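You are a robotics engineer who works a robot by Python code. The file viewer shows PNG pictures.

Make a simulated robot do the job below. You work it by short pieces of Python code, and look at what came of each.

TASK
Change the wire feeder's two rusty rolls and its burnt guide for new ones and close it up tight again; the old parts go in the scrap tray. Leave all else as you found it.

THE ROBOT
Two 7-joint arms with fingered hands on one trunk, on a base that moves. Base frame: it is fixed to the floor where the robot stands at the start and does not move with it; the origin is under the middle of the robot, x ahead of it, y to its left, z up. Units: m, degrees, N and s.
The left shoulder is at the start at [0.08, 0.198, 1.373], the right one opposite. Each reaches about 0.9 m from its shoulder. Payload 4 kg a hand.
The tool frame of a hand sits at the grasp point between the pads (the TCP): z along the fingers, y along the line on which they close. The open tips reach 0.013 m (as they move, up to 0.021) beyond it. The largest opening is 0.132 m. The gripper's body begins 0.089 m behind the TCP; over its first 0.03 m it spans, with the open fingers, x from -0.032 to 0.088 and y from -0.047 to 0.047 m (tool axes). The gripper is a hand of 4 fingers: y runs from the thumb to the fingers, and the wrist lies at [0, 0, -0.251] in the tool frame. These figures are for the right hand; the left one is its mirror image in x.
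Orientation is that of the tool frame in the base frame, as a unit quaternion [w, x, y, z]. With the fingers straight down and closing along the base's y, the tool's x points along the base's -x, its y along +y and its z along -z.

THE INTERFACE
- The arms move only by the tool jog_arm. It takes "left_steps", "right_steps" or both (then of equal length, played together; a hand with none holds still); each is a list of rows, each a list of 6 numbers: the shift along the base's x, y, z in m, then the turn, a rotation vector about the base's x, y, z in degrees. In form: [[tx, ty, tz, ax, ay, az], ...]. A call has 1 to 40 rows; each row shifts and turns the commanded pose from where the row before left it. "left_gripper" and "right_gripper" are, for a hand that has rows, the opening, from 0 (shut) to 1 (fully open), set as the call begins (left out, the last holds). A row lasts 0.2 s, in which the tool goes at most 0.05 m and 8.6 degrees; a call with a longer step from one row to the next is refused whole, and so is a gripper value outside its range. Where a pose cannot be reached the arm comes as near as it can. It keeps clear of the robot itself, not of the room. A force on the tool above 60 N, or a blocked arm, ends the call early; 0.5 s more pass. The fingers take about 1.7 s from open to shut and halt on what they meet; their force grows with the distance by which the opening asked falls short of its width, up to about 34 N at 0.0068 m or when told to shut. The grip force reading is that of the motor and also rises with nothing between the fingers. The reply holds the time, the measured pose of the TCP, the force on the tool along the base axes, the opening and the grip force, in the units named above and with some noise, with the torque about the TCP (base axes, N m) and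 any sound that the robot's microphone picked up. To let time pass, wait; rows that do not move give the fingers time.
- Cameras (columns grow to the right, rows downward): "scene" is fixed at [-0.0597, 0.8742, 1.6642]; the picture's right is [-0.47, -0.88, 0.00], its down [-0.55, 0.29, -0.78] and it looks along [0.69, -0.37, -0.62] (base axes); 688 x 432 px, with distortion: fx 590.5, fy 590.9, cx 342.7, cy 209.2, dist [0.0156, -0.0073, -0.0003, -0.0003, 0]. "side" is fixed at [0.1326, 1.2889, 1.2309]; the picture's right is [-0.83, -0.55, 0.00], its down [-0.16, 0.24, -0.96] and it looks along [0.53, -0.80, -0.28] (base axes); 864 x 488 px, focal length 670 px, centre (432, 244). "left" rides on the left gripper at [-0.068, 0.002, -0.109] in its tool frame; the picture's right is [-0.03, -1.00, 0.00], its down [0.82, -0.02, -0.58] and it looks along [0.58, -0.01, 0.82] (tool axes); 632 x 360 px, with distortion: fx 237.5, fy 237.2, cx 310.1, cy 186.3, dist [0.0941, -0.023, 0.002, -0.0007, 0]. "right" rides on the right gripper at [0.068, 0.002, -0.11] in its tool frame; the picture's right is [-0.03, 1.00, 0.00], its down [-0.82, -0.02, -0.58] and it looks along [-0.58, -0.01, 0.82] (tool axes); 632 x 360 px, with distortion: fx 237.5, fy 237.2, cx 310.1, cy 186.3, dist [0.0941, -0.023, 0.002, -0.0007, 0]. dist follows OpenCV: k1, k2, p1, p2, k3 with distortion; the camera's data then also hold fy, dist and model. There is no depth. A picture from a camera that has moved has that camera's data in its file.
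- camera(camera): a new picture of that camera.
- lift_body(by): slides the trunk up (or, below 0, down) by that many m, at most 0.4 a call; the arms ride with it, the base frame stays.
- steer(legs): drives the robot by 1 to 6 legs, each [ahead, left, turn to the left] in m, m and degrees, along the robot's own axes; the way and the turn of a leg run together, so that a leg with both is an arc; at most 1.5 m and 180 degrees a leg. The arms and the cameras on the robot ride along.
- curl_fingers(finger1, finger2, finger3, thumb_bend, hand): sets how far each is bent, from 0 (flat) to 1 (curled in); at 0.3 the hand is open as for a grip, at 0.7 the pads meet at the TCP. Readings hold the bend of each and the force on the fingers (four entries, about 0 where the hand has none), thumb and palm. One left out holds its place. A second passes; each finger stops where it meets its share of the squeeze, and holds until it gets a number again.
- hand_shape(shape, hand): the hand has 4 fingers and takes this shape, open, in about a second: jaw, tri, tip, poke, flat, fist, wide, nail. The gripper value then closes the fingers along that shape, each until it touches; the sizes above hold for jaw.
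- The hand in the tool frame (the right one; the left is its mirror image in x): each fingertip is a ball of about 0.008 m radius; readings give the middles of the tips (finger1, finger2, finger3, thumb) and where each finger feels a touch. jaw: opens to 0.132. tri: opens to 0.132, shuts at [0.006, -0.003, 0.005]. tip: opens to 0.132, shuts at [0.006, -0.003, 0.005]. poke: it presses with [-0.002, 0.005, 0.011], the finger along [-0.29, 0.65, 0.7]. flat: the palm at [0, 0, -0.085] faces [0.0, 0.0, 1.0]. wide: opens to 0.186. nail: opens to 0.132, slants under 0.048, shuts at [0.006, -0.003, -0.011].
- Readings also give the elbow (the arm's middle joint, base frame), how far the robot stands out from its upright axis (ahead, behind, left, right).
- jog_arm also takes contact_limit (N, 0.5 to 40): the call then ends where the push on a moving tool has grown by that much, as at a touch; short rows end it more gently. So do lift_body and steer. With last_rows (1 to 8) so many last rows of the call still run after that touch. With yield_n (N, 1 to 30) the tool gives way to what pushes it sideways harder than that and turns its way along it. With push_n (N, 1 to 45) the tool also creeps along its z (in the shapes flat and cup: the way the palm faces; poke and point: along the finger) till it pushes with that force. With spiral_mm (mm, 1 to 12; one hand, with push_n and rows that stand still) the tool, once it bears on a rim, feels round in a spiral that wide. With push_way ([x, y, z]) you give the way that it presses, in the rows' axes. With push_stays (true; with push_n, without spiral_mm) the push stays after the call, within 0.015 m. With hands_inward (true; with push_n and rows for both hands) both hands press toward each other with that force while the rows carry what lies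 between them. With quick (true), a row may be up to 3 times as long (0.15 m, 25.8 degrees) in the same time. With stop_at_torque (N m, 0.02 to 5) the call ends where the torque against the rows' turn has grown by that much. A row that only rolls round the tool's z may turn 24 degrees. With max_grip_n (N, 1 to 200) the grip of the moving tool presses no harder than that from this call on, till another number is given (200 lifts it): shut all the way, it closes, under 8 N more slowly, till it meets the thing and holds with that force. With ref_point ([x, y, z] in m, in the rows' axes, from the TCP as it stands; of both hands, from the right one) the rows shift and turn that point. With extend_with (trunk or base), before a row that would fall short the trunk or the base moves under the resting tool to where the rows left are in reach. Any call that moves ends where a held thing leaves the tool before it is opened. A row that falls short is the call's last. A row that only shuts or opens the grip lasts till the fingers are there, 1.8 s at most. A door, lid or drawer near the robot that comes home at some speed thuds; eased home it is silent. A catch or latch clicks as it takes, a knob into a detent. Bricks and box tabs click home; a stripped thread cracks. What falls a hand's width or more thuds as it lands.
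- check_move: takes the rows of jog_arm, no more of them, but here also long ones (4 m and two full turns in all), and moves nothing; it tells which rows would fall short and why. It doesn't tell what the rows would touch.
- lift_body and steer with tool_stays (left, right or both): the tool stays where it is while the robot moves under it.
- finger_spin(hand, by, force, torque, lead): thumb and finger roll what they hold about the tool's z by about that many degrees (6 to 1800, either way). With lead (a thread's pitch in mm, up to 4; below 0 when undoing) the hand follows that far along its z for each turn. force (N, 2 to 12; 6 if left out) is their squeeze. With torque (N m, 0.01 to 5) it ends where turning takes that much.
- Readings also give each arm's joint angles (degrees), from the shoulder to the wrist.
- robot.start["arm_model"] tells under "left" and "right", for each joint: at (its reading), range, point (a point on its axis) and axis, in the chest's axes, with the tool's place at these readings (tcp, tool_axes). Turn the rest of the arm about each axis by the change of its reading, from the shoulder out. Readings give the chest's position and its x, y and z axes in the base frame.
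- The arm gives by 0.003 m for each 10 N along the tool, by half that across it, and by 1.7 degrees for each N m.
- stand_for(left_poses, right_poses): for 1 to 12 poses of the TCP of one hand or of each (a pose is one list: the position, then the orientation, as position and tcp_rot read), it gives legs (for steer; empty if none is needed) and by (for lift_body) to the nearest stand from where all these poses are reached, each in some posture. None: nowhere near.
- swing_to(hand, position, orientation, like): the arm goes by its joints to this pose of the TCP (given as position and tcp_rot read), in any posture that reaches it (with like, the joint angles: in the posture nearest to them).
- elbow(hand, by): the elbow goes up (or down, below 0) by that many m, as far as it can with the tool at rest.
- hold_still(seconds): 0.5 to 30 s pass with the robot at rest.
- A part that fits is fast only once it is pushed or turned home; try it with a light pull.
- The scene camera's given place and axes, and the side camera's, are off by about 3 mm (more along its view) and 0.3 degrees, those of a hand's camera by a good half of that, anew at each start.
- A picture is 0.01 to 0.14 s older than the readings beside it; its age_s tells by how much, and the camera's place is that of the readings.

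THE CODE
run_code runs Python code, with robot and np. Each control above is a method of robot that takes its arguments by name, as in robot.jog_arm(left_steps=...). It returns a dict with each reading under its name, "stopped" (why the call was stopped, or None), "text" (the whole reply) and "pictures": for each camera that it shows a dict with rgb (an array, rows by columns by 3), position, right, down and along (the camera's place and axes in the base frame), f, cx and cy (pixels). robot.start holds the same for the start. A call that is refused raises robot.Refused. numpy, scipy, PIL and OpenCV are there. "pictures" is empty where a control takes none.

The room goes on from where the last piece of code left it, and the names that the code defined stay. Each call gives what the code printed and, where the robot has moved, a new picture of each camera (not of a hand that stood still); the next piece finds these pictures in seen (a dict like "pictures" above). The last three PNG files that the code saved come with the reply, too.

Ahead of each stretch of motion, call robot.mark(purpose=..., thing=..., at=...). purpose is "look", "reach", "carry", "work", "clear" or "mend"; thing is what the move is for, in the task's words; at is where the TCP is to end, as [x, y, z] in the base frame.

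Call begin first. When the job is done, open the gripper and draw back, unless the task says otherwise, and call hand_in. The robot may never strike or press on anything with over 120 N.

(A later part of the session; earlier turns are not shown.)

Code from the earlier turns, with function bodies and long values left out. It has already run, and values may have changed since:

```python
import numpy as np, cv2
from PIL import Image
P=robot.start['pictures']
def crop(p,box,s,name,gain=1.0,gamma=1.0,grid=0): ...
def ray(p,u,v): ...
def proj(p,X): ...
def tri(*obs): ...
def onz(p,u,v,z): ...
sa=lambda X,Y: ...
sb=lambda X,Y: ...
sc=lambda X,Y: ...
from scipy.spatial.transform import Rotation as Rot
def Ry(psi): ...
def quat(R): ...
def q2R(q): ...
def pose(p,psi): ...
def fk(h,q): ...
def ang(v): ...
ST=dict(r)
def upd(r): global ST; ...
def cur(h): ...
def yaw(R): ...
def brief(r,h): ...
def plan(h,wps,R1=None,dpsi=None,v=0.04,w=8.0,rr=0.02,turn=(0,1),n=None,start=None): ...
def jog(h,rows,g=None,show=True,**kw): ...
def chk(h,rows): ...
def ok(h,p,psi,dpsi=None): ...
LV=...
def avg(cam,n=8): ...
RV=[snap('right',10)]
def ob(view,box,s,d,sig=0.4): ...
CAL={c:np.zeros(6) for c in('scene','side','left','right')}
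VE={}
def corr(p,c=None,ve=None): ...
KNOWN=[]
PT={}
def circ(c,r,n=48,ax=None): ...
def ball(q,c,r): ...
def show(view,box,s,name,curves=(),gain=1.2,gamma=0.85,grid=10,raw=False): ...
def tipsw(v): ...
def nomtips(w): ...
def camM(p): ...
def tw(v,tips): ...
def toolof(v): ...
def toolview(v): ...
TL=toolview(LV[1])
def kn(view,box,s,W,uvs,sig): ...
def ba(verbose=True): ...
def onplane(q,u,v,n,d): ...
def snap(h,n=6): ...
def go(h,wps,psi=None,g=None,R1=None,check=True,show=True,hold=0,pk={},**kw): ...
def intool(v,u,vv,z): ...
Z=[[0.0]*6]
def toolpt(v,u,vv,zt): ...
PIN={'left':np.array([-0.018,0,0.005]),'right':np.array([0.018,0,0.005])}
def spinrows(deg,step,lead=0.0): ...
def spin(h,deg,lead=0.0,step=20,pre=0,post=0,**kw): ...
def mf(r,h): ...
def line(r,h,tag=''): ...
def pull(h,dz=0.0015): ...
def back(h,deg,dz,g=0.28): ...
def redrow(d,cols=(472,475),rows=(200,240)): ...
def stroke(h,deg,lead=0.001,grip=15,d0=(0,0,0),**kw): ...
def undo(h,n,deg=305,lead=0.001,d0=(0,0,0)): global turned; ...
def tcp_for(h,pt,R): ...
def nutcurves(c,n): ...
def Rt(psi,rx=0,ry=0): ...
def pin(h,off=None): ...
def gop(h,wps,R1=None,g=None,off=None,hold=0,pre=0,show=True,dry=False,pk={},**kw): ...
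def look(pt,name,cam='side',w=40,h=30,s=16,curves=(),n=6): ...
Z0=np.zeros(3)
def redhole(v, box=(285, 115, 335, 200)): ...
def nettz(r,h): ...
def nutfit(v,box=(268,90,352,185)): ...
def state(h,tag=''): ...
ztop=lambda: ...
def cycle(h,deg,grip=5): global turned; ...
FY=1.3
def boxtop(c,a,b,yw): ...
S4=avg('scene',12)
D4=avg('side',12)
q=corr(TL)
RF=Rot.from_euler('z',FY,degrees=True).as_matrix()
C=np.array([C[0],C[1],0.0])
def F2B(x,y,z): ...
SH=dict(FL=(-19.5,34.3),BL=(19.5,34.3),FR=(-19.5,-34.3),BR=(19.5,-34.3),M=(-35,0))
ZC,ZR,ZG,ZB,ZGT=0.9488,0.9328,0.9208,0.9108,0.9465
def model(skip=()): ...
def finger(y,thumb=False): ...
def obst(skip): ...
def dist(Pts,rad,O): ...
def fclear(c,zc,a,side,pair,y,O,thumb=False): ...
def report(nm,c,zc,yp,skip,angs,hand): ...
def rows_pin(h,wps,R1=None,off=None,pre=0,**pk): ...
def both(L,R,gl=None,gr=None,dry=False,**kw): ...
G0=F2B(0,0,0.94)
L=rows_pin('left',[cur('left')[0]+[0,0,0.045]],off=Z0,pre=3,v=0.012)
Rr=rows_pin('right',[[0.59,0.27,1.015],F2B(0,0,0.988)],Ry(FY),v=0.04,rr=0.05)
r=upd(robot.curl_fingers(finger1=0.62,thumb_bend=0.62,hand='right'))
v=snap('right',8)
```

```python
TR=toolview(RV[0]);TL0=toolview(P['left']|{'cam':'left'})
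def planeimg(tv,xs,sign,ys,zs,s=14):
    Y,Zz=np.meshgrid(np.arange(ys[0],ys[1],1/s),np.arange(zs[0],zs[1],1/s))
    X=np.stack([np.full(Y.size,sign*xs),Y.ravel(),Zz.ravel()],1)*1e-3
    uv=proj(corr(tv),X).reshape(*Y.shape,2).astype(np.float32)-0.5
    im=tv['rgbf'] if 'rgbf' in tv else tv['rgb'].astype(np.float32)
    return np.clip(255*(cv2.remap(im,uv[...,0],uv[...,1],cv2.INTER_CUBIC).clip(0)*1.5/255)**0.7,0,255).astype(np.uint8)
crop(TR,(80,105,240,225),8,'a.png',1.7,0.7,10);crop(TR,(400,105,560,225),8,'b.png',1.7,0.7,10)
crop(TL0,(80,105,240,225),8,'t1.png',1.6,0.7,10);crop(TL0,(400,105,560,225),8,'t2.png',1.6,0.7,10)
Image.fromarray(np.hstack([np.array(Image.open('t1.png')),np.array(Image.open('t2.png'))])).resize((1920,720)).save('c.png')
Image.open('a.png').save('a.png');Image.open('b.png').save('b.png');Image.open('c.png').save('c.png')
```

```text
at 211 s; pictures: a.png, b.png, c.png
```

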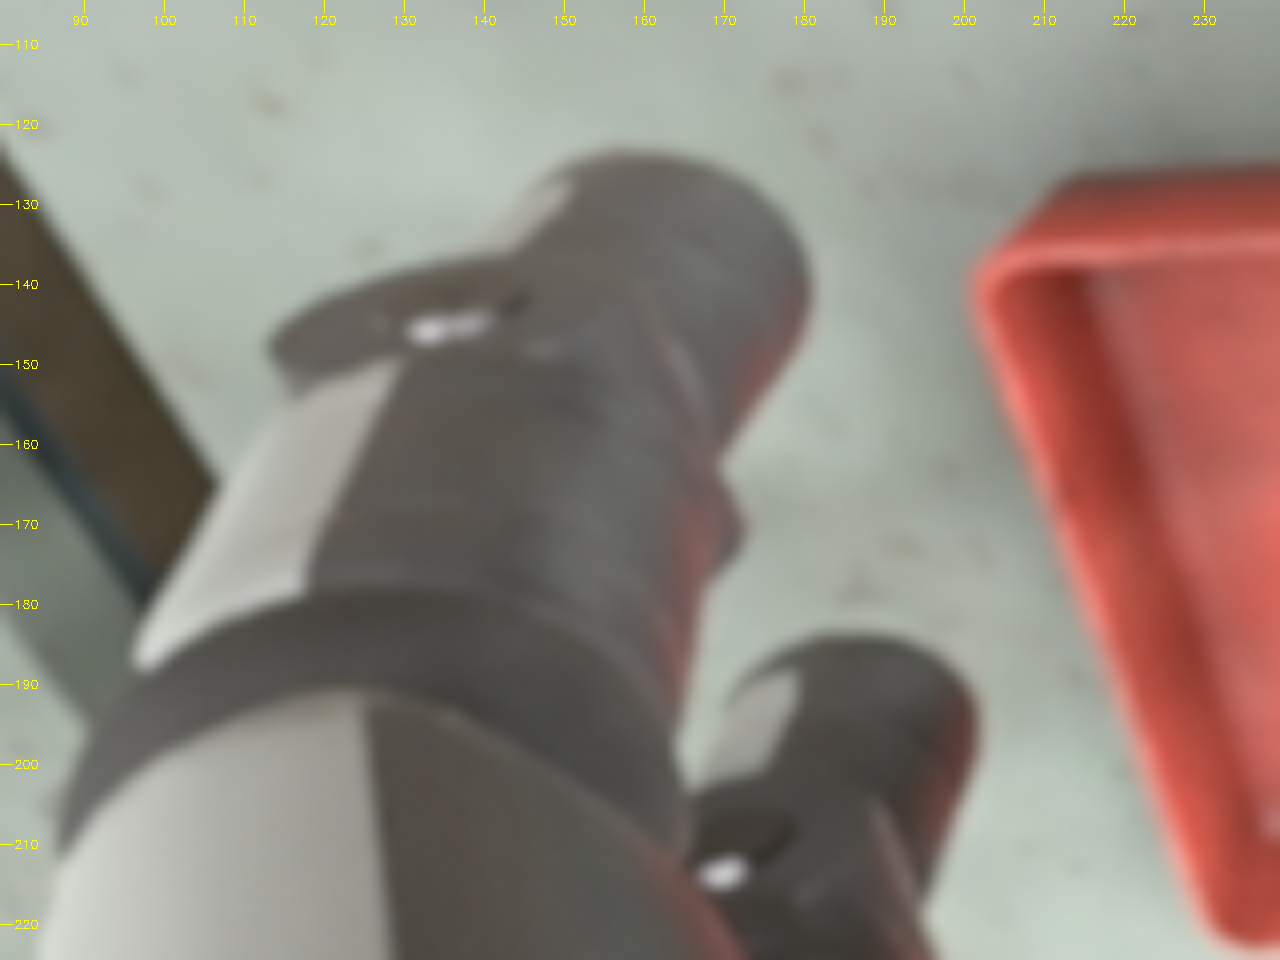

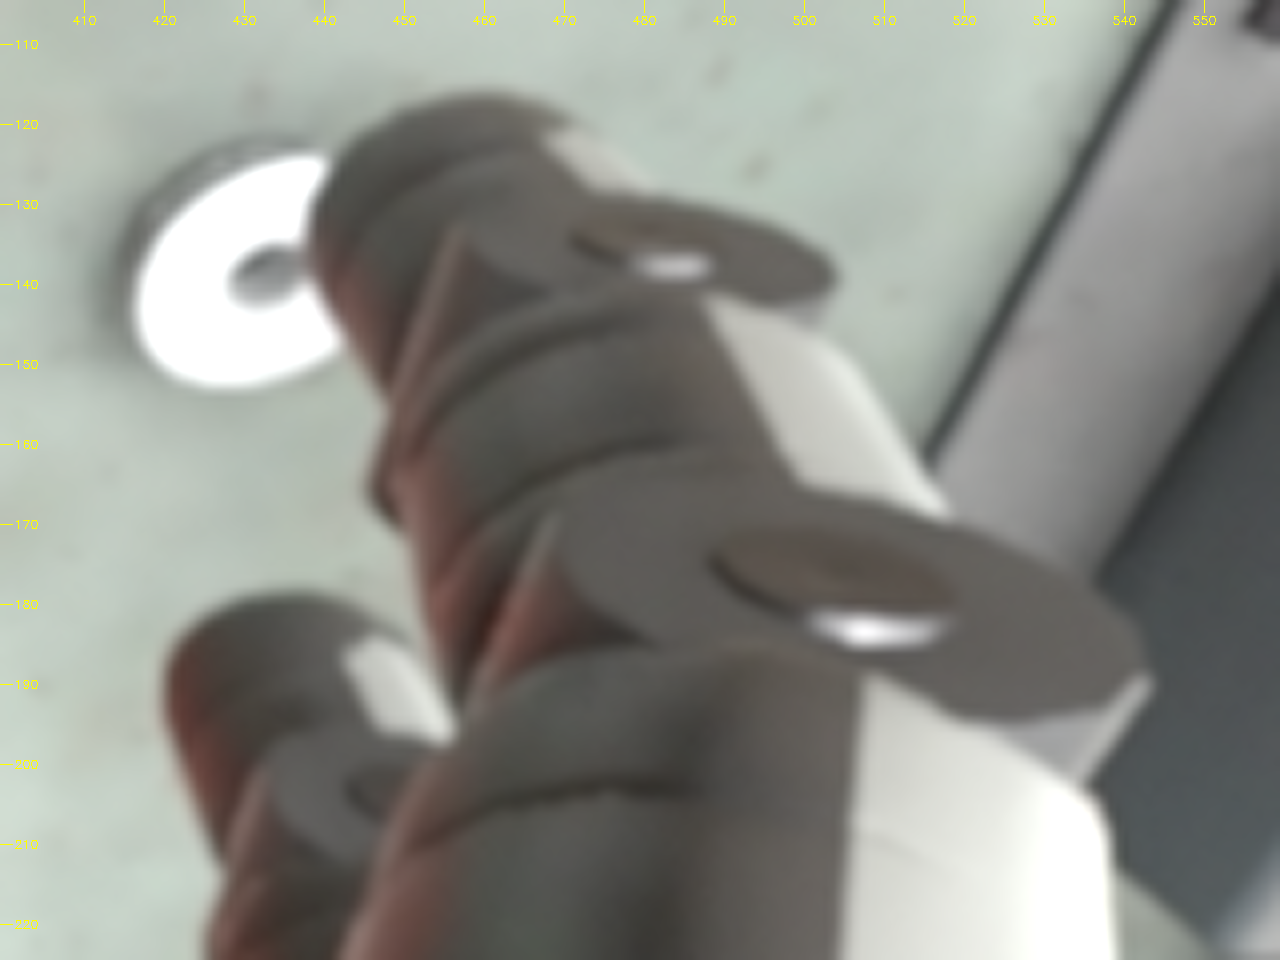

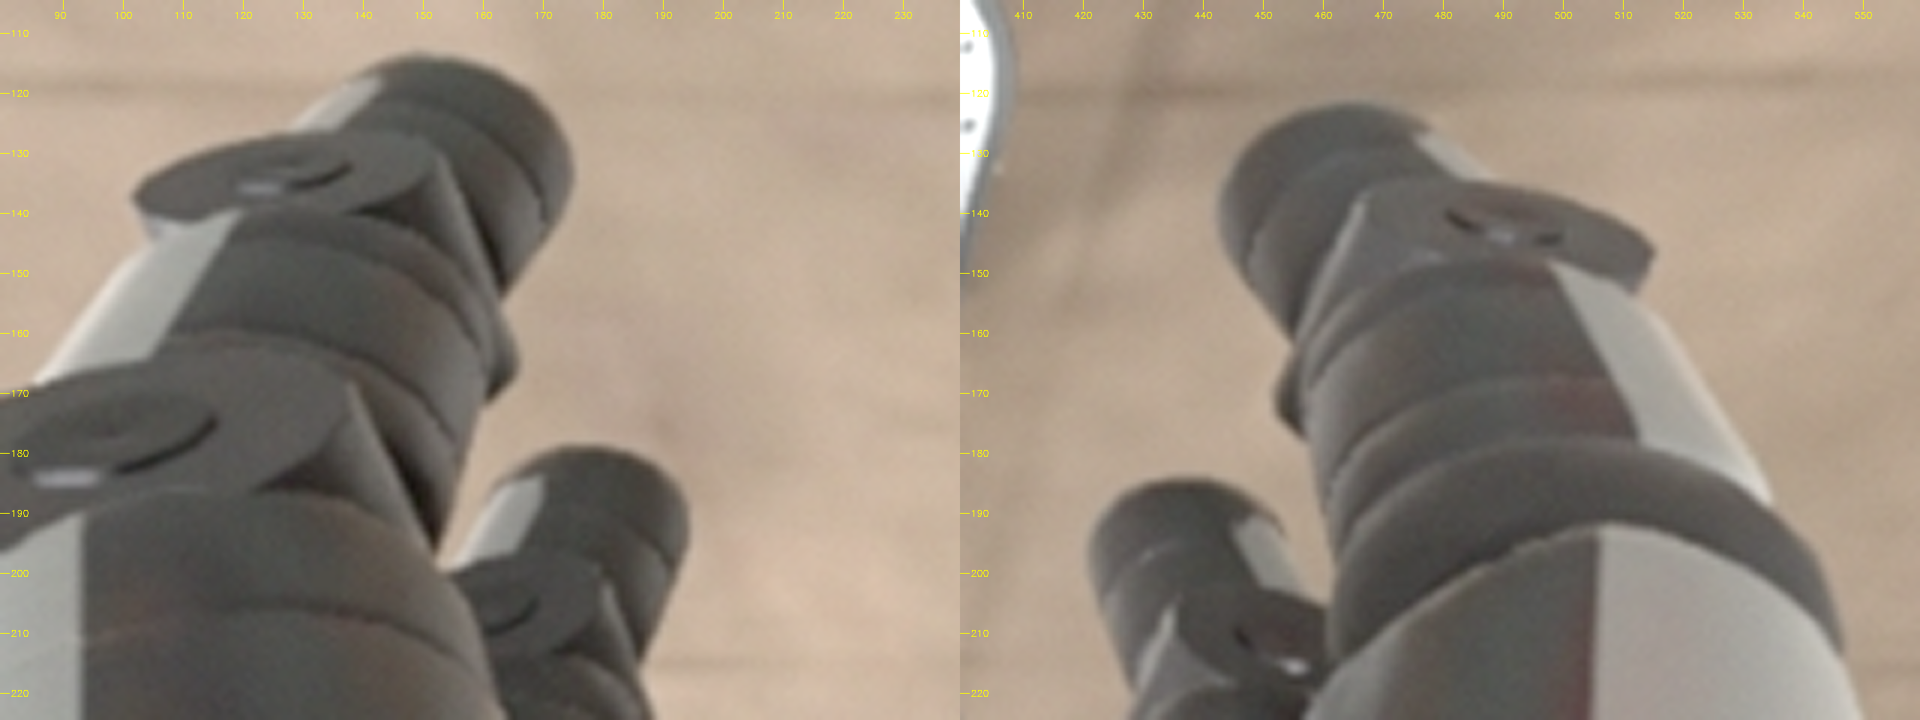

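```python
LM=[((175.8,113.7),(438.25,116.25),.005),((195,179),(420.4,178.9),.005),((442.8,121.7),(181.75,123.5),.005),((421.3,184.3),(202.6,184),.005),
((102,137.8),(505,139.4),-.019),((516.3,146.8),(113.3,148.4),-.019),((166.7,165.3),(445.9,165.9),-.016),((452.2,171.7),(173.4,170.9),-.016),((93.8,190.5),(507.75,189.4),-.056),((506.7,192.8),(125,192.25),-.056)]
for l,r_,z in LM:
    X=onplane(corr(TL0),*l,[0,0,1],z)*[-1,1,1];KNOWN.append((TR,X,r_[0],r_[1],0.6))
ob(v,(170,10),5,dict(capM=(688,198),capFR=(413,360),capFL=(980,338),burnt=(699,509),green=(163,524),blue=(1242,487)),0.5)
ob(RV[0],(400,105),8,dict(roll1=(275,275)),0.6)
ba(False);print(CAL['right'][:3]*1e3,np.degrees(CAL['right'][3:]),CAL['left'][:3]*1e3,np.degrees(CAL['left'][3:]),VE[id(v)])
print(PT['roll1'],PT['burnt'],np.mean([PT[k] for k in('capBL','capBR','capFL','capFR')],0),C)
show(v,(170,10,450,240),5,'a.png',model()+[ball(corr(v),c,0.008) for c in toolof(v)[0]+v['tips']@toolof(v)[1].T])
p,R=toolof(v);print('pin',p+R@PIN['right'],yaw(R),R[:,2],'reading',pin('right'))
crop(v,(60,20,260,160),6,'b.png',1.2,0.85,10)
```

```text
rms px 0.3083624488260367 [('side', 'hLF', array([ 1.4, -0. ])), ('left', 'known', array([ 0.1, -1.2])), ('left', 'known', array([ 0.2, -1. ])), ('right', 'known', array([ 1.2, -0.1])), ('right', 'known', array([-0.2,  1.2]))]
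[ 0.1793 -0.2728 -2.3606] [-0.1619  0.0084 -0.346 ] [0.9571 0.0217 1.7322] [-0.0608 -0.168   0.1041] [ 0.0002  0.0003 -0.      0.0005 -0.0001 -0.0004]
[0.5596 0.1037 0.863 ] [0.5953 0.3509 0.946 ] [0.5951 0.3511 0.9488] [0.5951 0.3511 0.    ]
pin [0.595  0.3503 0.988 ] 1.1401372019168965 [-0.0011  0.0029 -1.    ] reading [0.5954 0.3505 0.9881]
at 211 s; pictures: a.png, b.png
```

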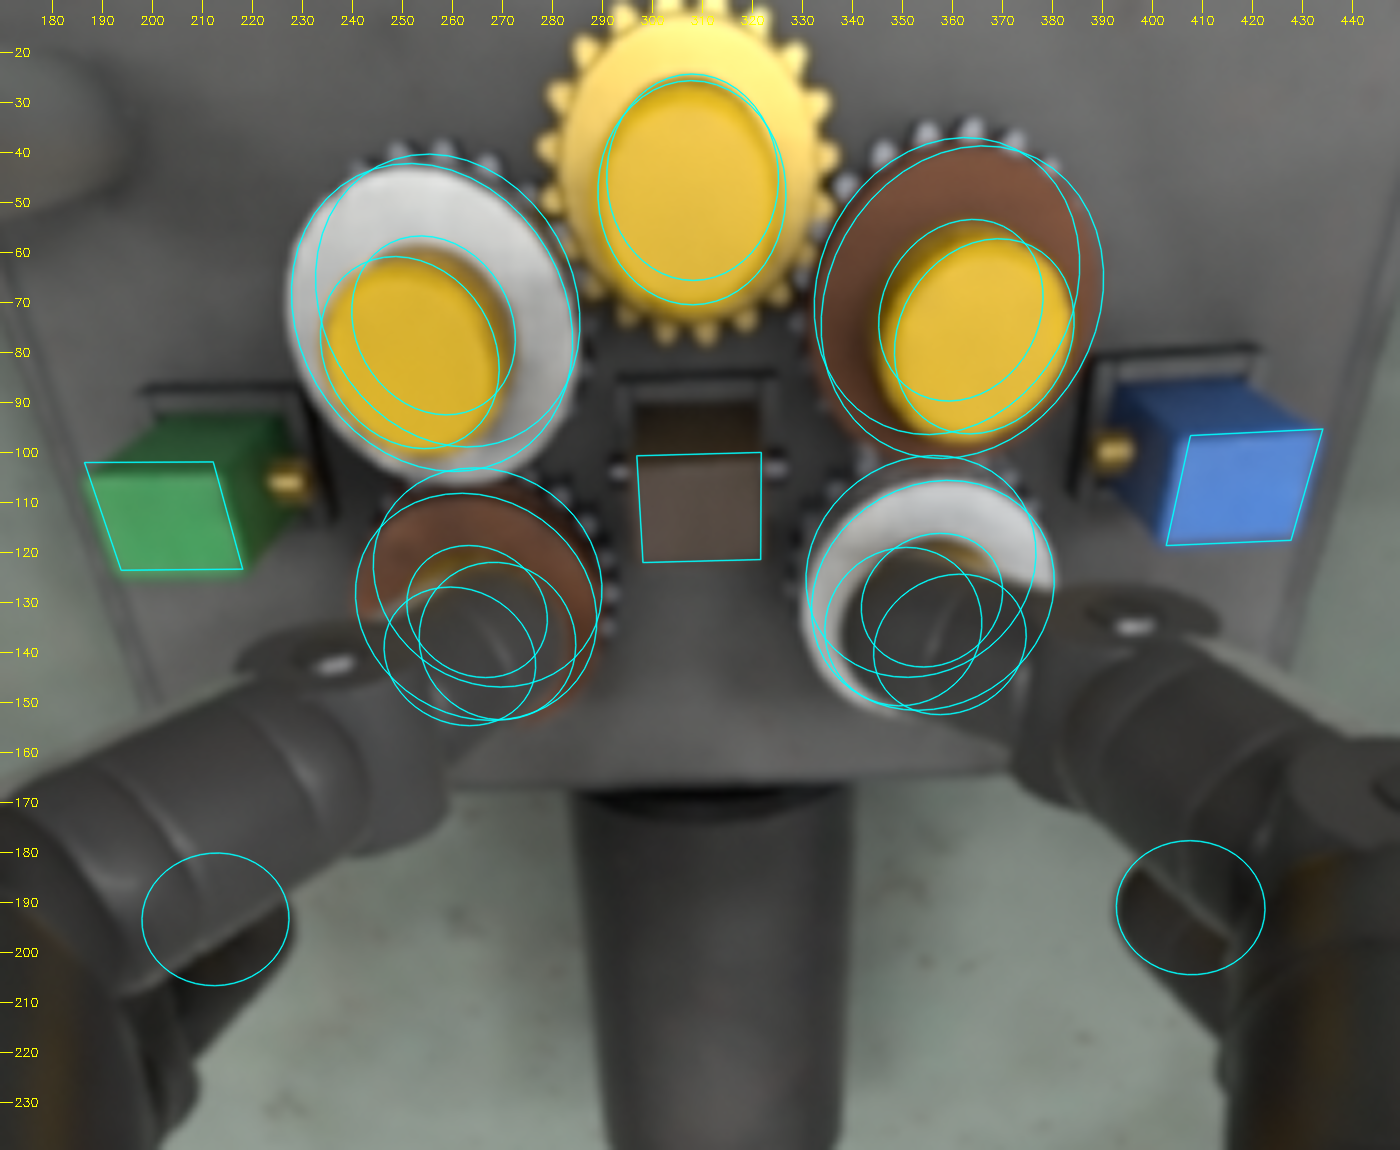

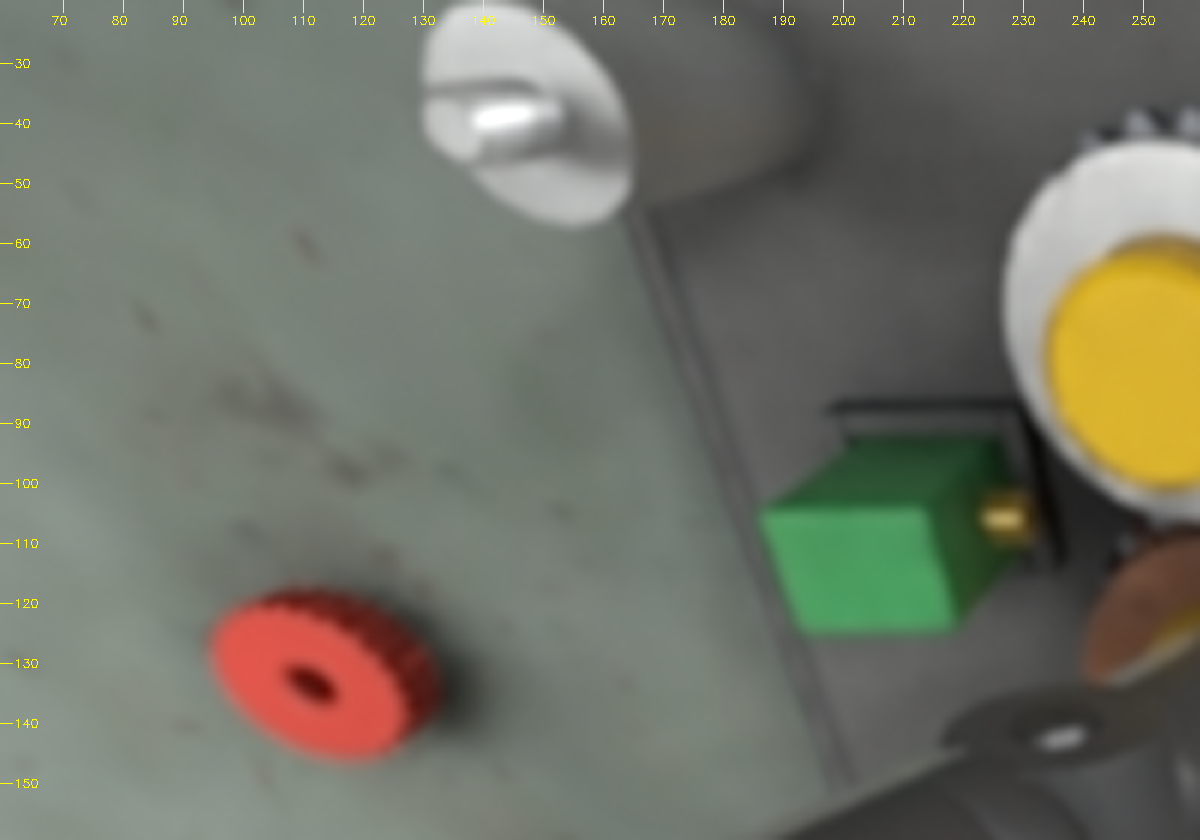

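```python
def truepin(v):
    p,R=toolof(v);return p+R@PIN[v['cam']]
def desc(h,d,step=0.005,**kw):
    N=int(np.ceil(abs(d[2])/step))+1;f=np.r_[np.ones(N-1),0.5];f/=f.sum();lat=np.zeros(N);k=min(N,3);lat[:k]=1/k
    return jog(h,[[float(d[0]*a),float(d[1]*a),float(d[2]*b),0,0,0] for a,b in zip(lat,f)],**kw)
d=F2B(0,0,0.9405)-truepin(v);print(d)
r=desc('right',d,contact_limit=4)
v=snap('right',6);show(v,(190,30,430,220),5.8,'a.png',model());print(truepin(v))
d=look(G0,'b.png','scene',45,35,14)
```

```text
[ 0.0002  0.0009 -0.0475]
right t 213.6 p [0.6129 0.3516 0.9451] yaw 0.9 z [-0.002 -0.    -1.   ] F [-0.3, 0.4, 0.1] T [0.04, -0.01, -0.01] w 0.0273 gf 0.0 stop None
   ff [0.1, 0.1, 0.0, 0.0, 0.0, 0.1] tips [[0.0176, 0.0215, 0.0046], [-0.018, 0.0584, 0.0046], [-0.0174, -0.0583, 0.0048], [0.0179, -0.0202, 0.005]] J [-47.6, 34.3, 14.4, 52.8, 135.2, 126.7, 91.7]
   > right joints allow a turn about the tool's z of: [80.0, -270.0]
[0.5941 0.3507 0.9393]
at 214 s; pictures: scene, right, side, a.png, b.png
```

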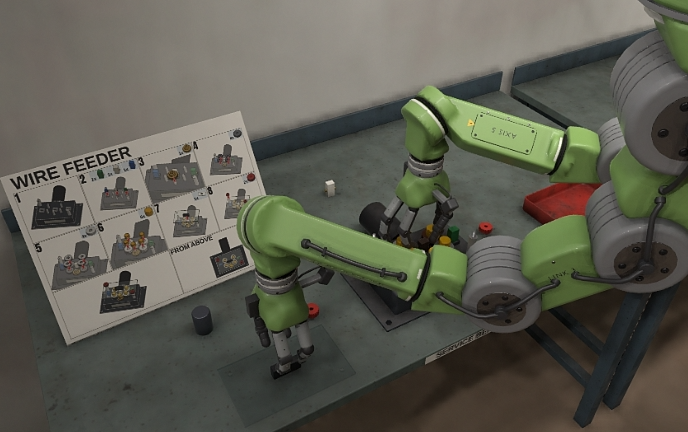

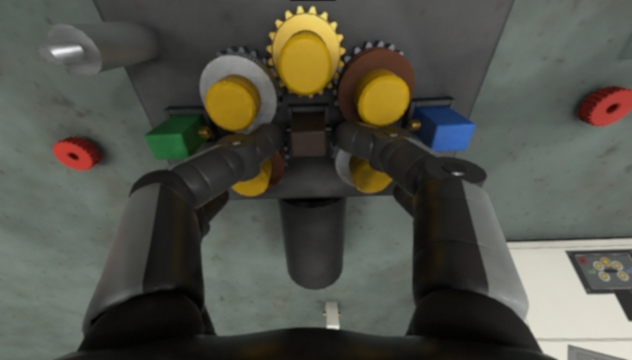

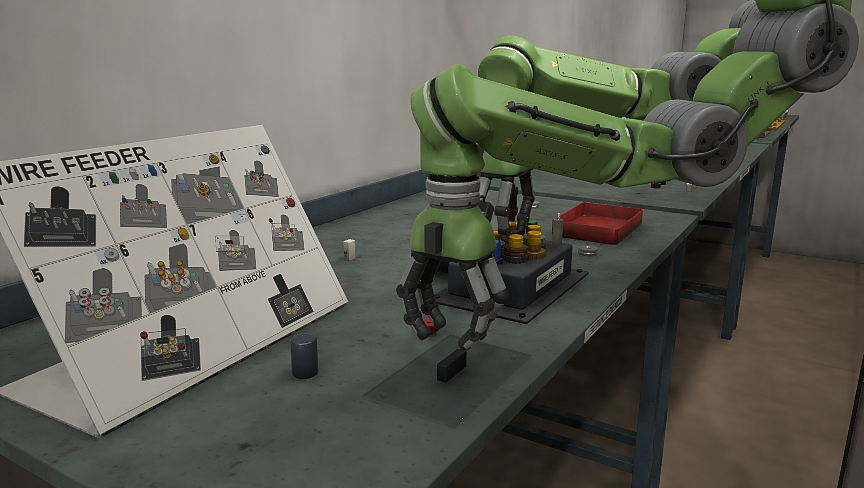

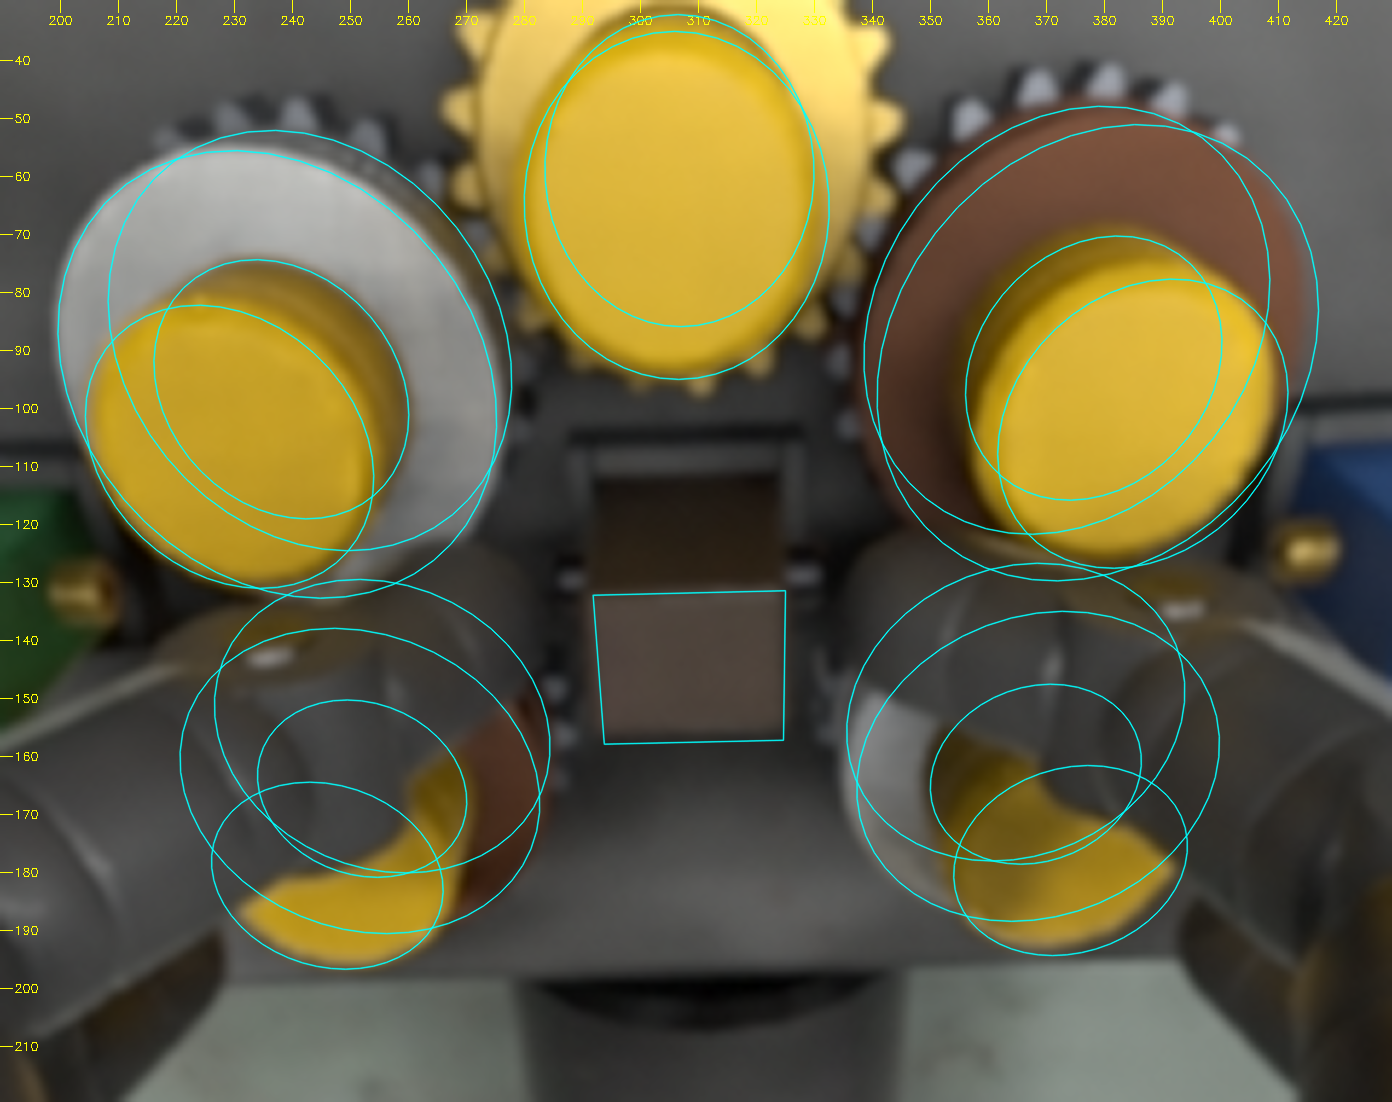

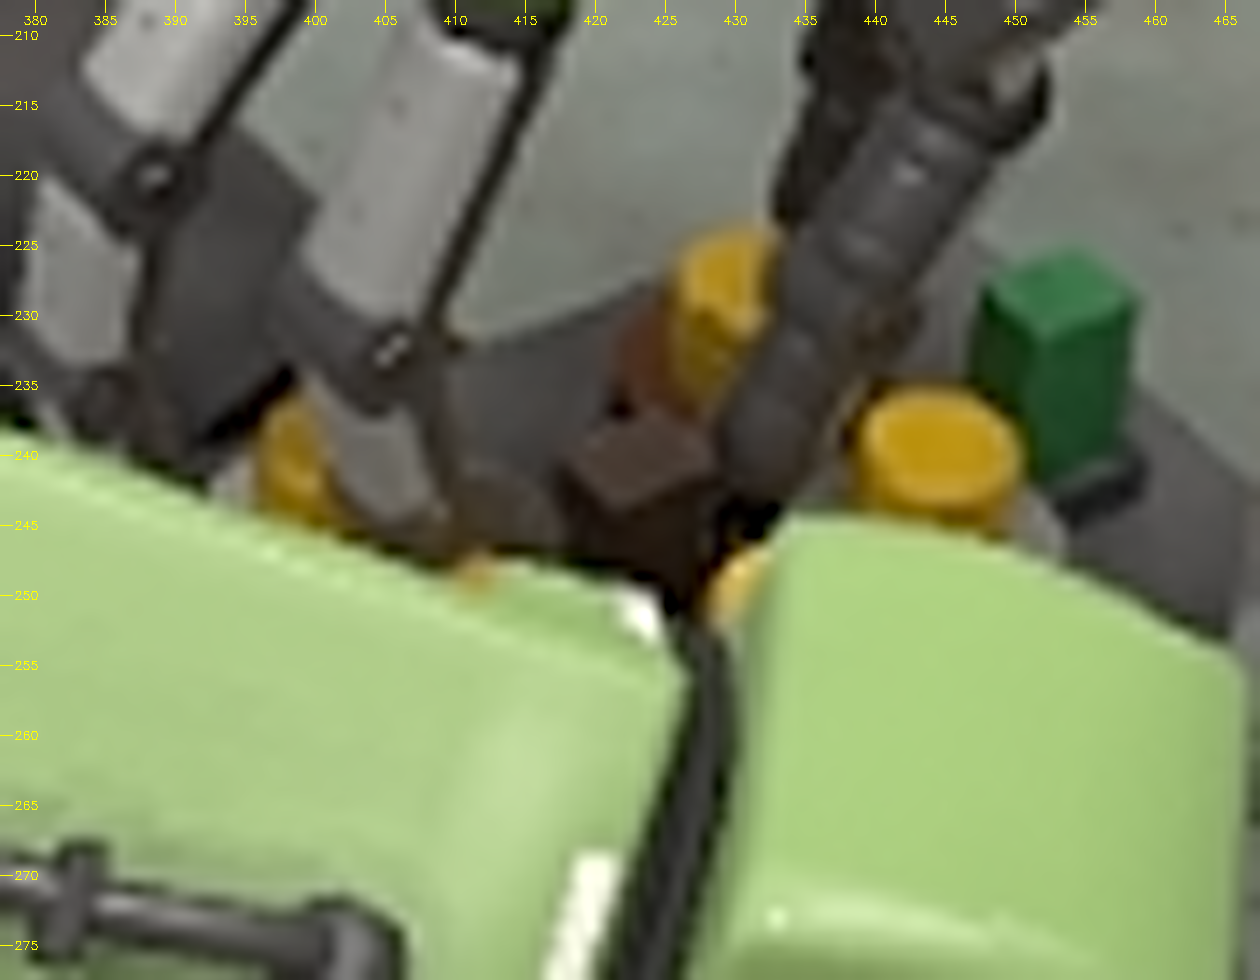

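```python
sc=avg('scene',4);sd=avg('side',4);v=snap('right',4)
Image.fromarray(sc['rgb']).resize((1376,864),Image.LANCZOS).save('sc.png')
Image.fromarray(sd['rgb']).resize((1728,976),Image.LANCZOS).save('sd.png')
Image.fromarray(v['rgb']).resize((1580,900),Image.LANCZOS).save('r.png')
print(ST['text'])
```

```text
time: 213.6
left_position: [0.5144, 0.6696, 0.9149]
left_tcp_rot: [0.0, 0.698, 0.716, 0.0]
left_ft_force: [-0.6, -0.3, -0.5]
left_ft_torque: [0.02, -0.03, -0.01]
left_grip_width: 0.039
left_finger_force: 0.0
left_shape: tip
left_bend: [0.58, 0.58, 0.58, 0.58]
left_finger forces: [0.0, 0.0, 0.0, 0.0, 0.0, 0.0]
left_fingertips: [[-0.0178, 0.0283, 0.0044], [0.0178, 0.0278, 0.0042], [0.0183, -0.0278, 0.0057], [-0.0176, -0.0282, 0.0045]]
left_joint angles: [50.4, -3.1, 42.0, 66.6, 130.7, 133.3, 81.8]
left_elbow: [0.3188, 0.4353, 1.1194]
right_position: [0.6129, 0.3516, 0.9451]
right_tcp_rot: [-0.001, -0.008, 1.0, 0.0]
right_ft_force: [-0.3, 0.4, 0.1]
right_ft_torque: [0.04, -0.01, -0.01]
right_grip_width: 0.0273
right_finger_force: 0.0
right_shape: fingers
right_bend: [0.62, 0.4, 0.4, 0.62]
right_finger forces: [0.1, 0.1, 0.0, 0.0, 0.0, 0.1]
right_fingertips: [[0.0176, 0.0215, 0.0046], [-0.018, 0.0584, 0.0046], [-0.0174, -0.0583, 0.0048], [0.0179, -0.0202, 0.005]]
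right_joint angles: [-47.6, 34.3, 14.4, 52.8, 135.2, 126.7, 91.7]
right_elbow: [0.4076, 0.1258, 1.1711]
right joints allow a turn about the tool's z of: [80.0, -270.0]
trunk travel left (down, up): [-0.805, 0.035]
robot x, y, heading: [0.159, 0.1393, -0.1]
stands out: [0.509, 0.275, 0.581, 0.291]
chest position: [0.1623, 0.1434, 1.3967]
chest axes: [[1.0, -0.0001, -0.002], [0.0001, 1.0, -0.0022], [0.002, 0.0022, 1.0]]
at 214 s; pictures: sc.png, sd.png, r.png
```

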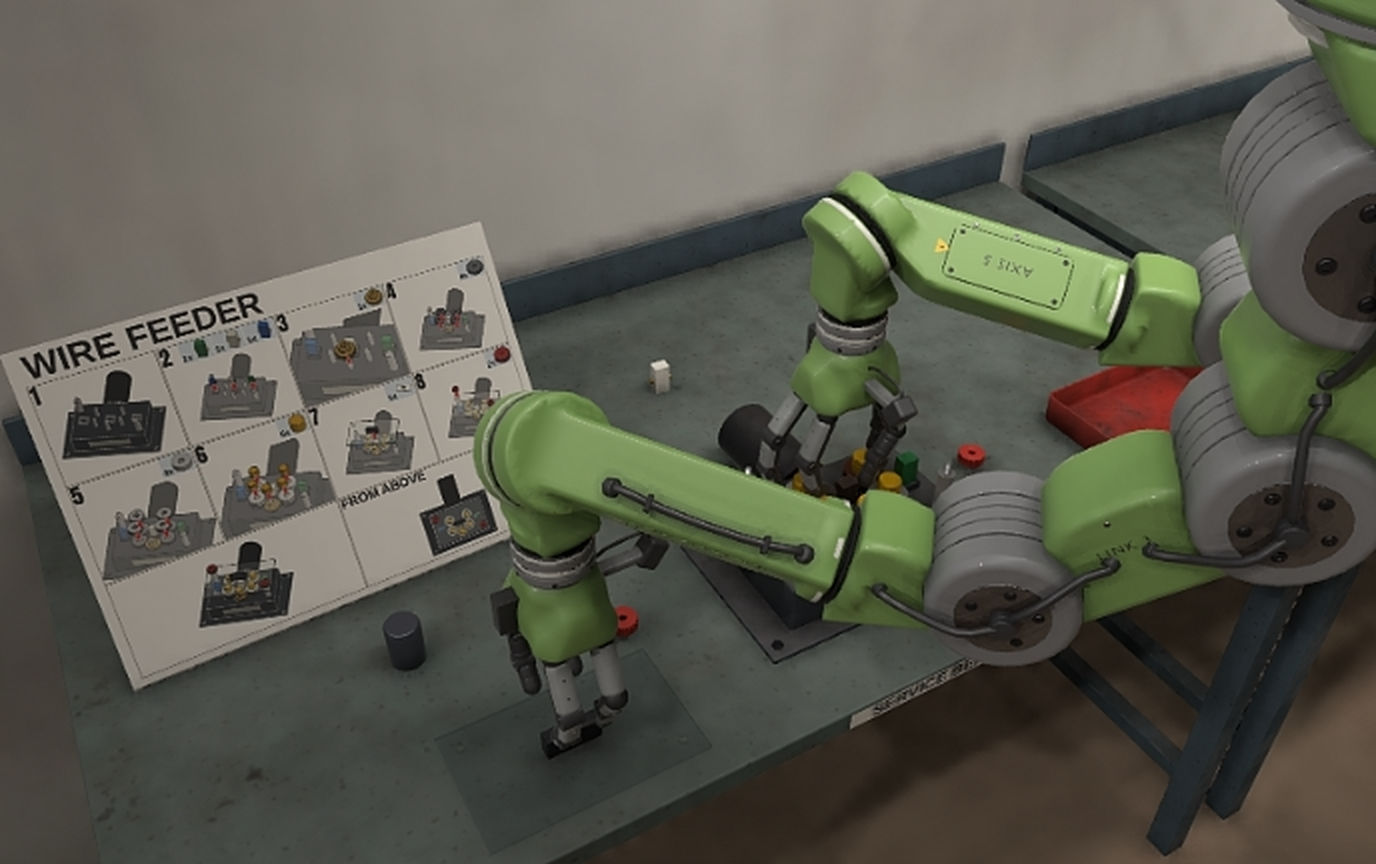

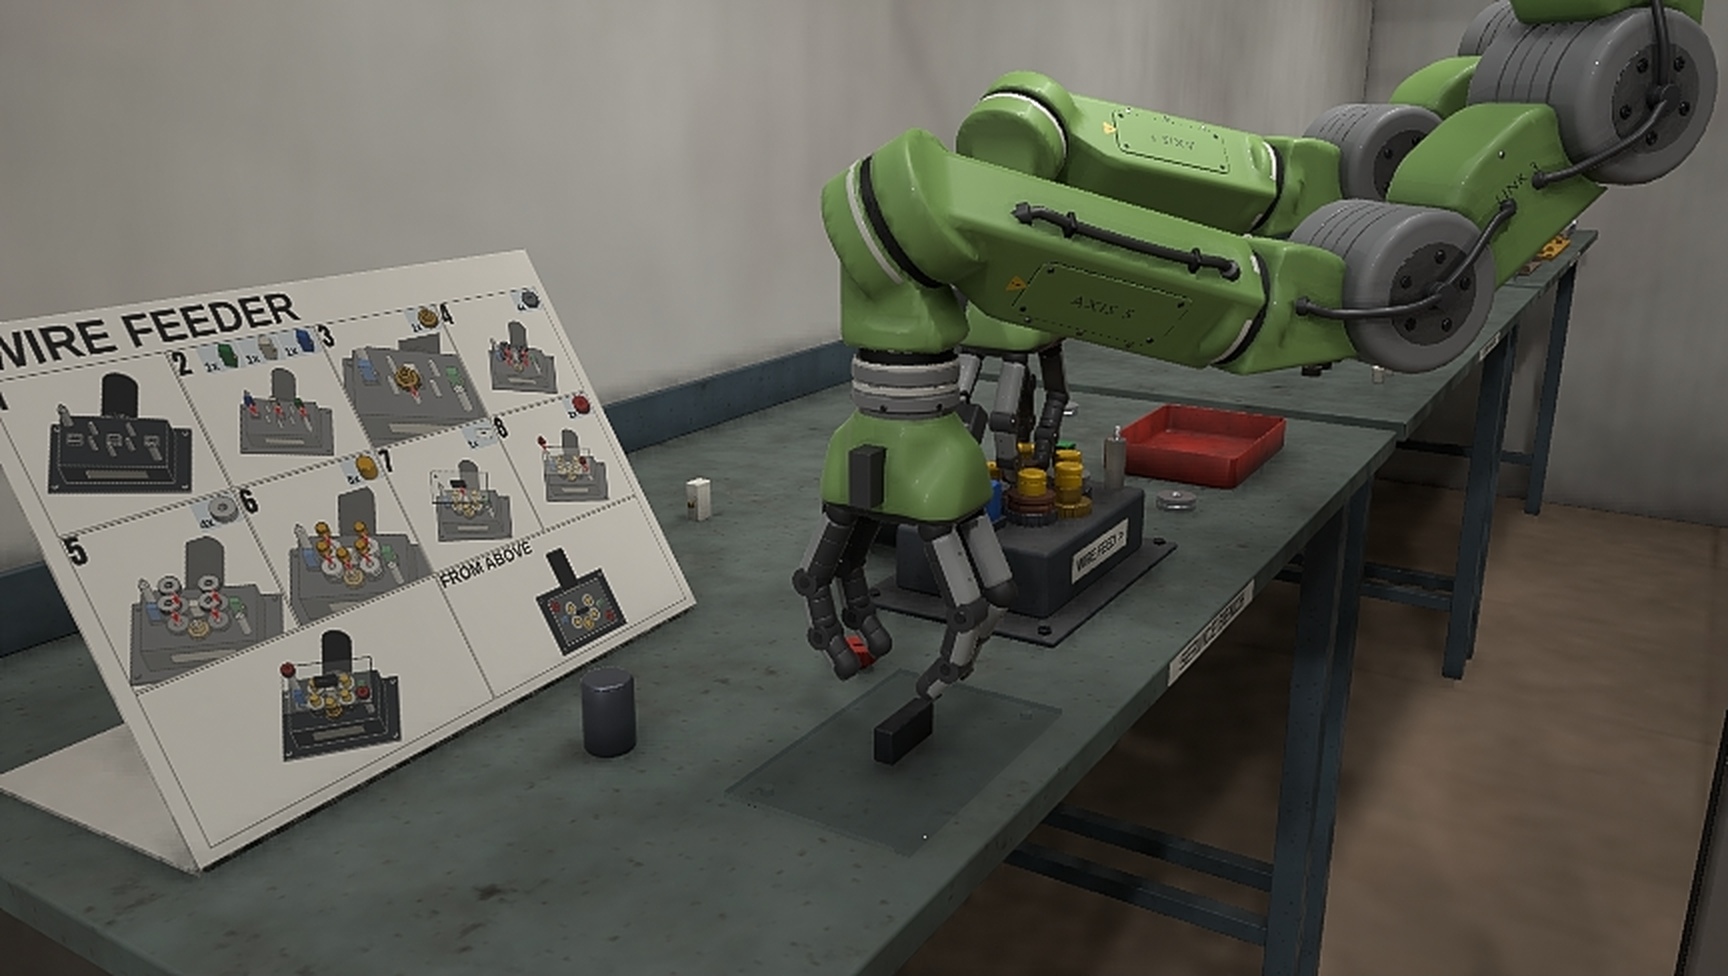

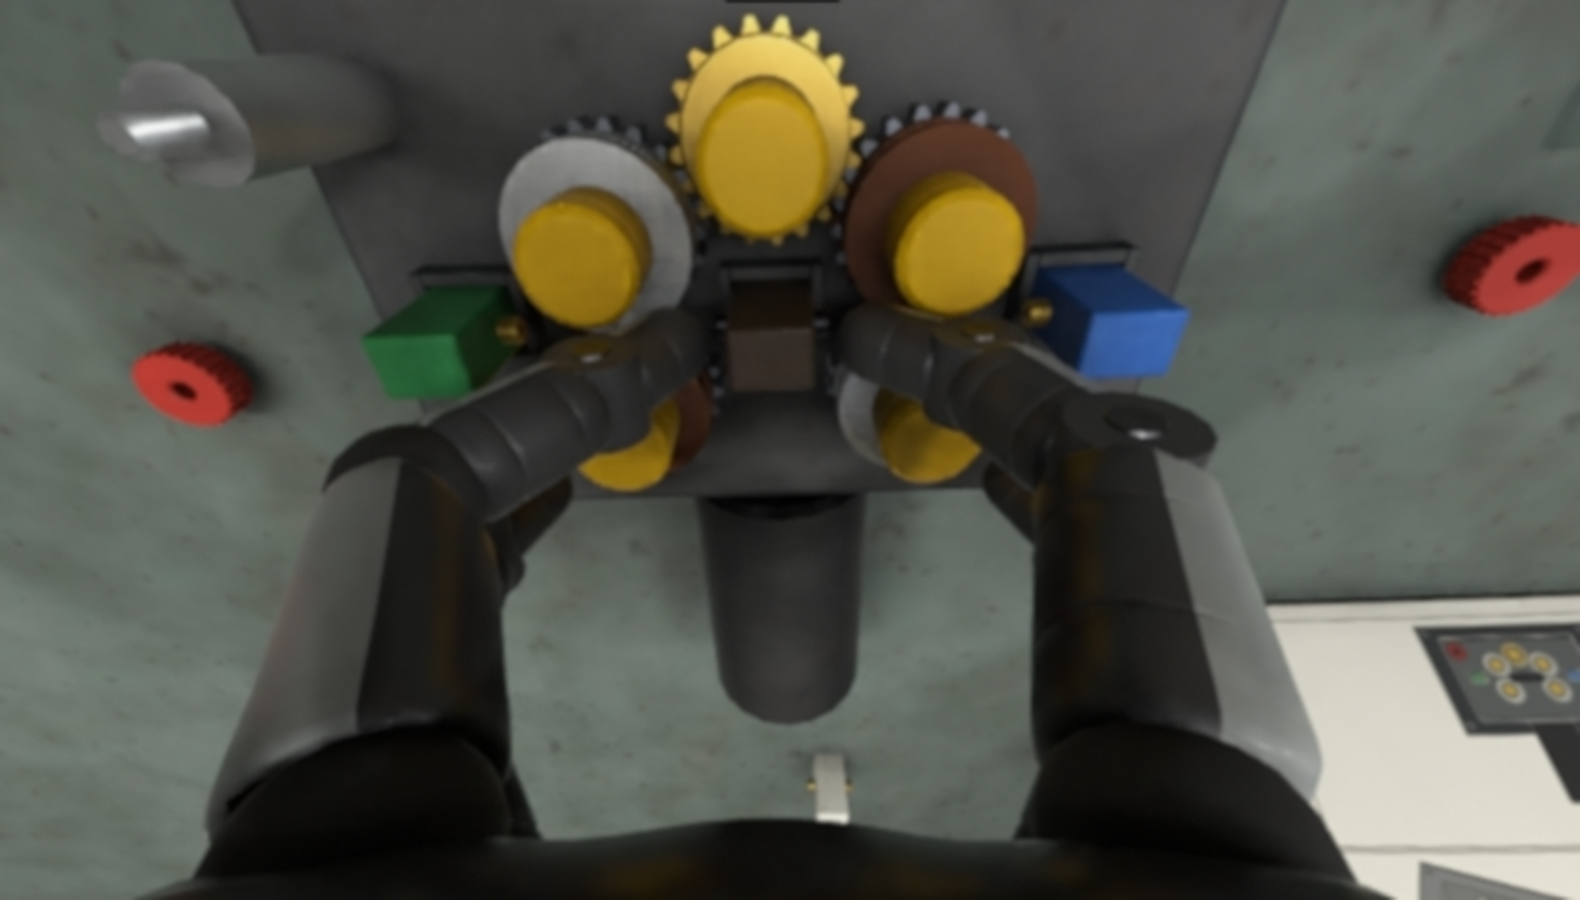

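```python
robot.mark(purpose='reach',thing='burnt guide',at=[0.6129,0.3516,0.945])
r=jog('right',Z,max_grip_n=10,show=False)
r=upd(robot.curl_fingers(finger1=0.73,thumb_bend=0.73,hand='right'));brief(r,'right')
v=snap('right',4);crop(v,(220,60,400,200),8,'r.png',1.5,0.8,10)
```

```text
right t 214.8 p [0.6128 0.3516 0.9456] yaw 0.9 z [-0.002 -0.    -1.   ] F [-0.5, -1.2, 0.8] T [-0.03, -0.02, 0.02] w 0.0148 gf 5.2 stop None
   ff [3.9, 0.1, 0.0, 0.1, 5.9, 0.0] tips [[0.0182, 0.0179, 0.0061], [-0.018, 0.0584, 0.0046], [-0.0174, -0.0583, 0.0048], [0.0182, -0.0118, 0.0063]] J [-47.6, 34.4, 14.4, 52.7, 135.2, 126.7, 91.7]
   > left_mean force: [0.09, 0.02, 0.02]
   > right_mean force: [-0.03, -0.51, 0.36]
   > right_touch: [[0.0186, 0.0116, 0.0054], -, -, [0.0179, -0.0074, 0.0062]]
at 215 s; pictures: scene, right, side, r.png
```

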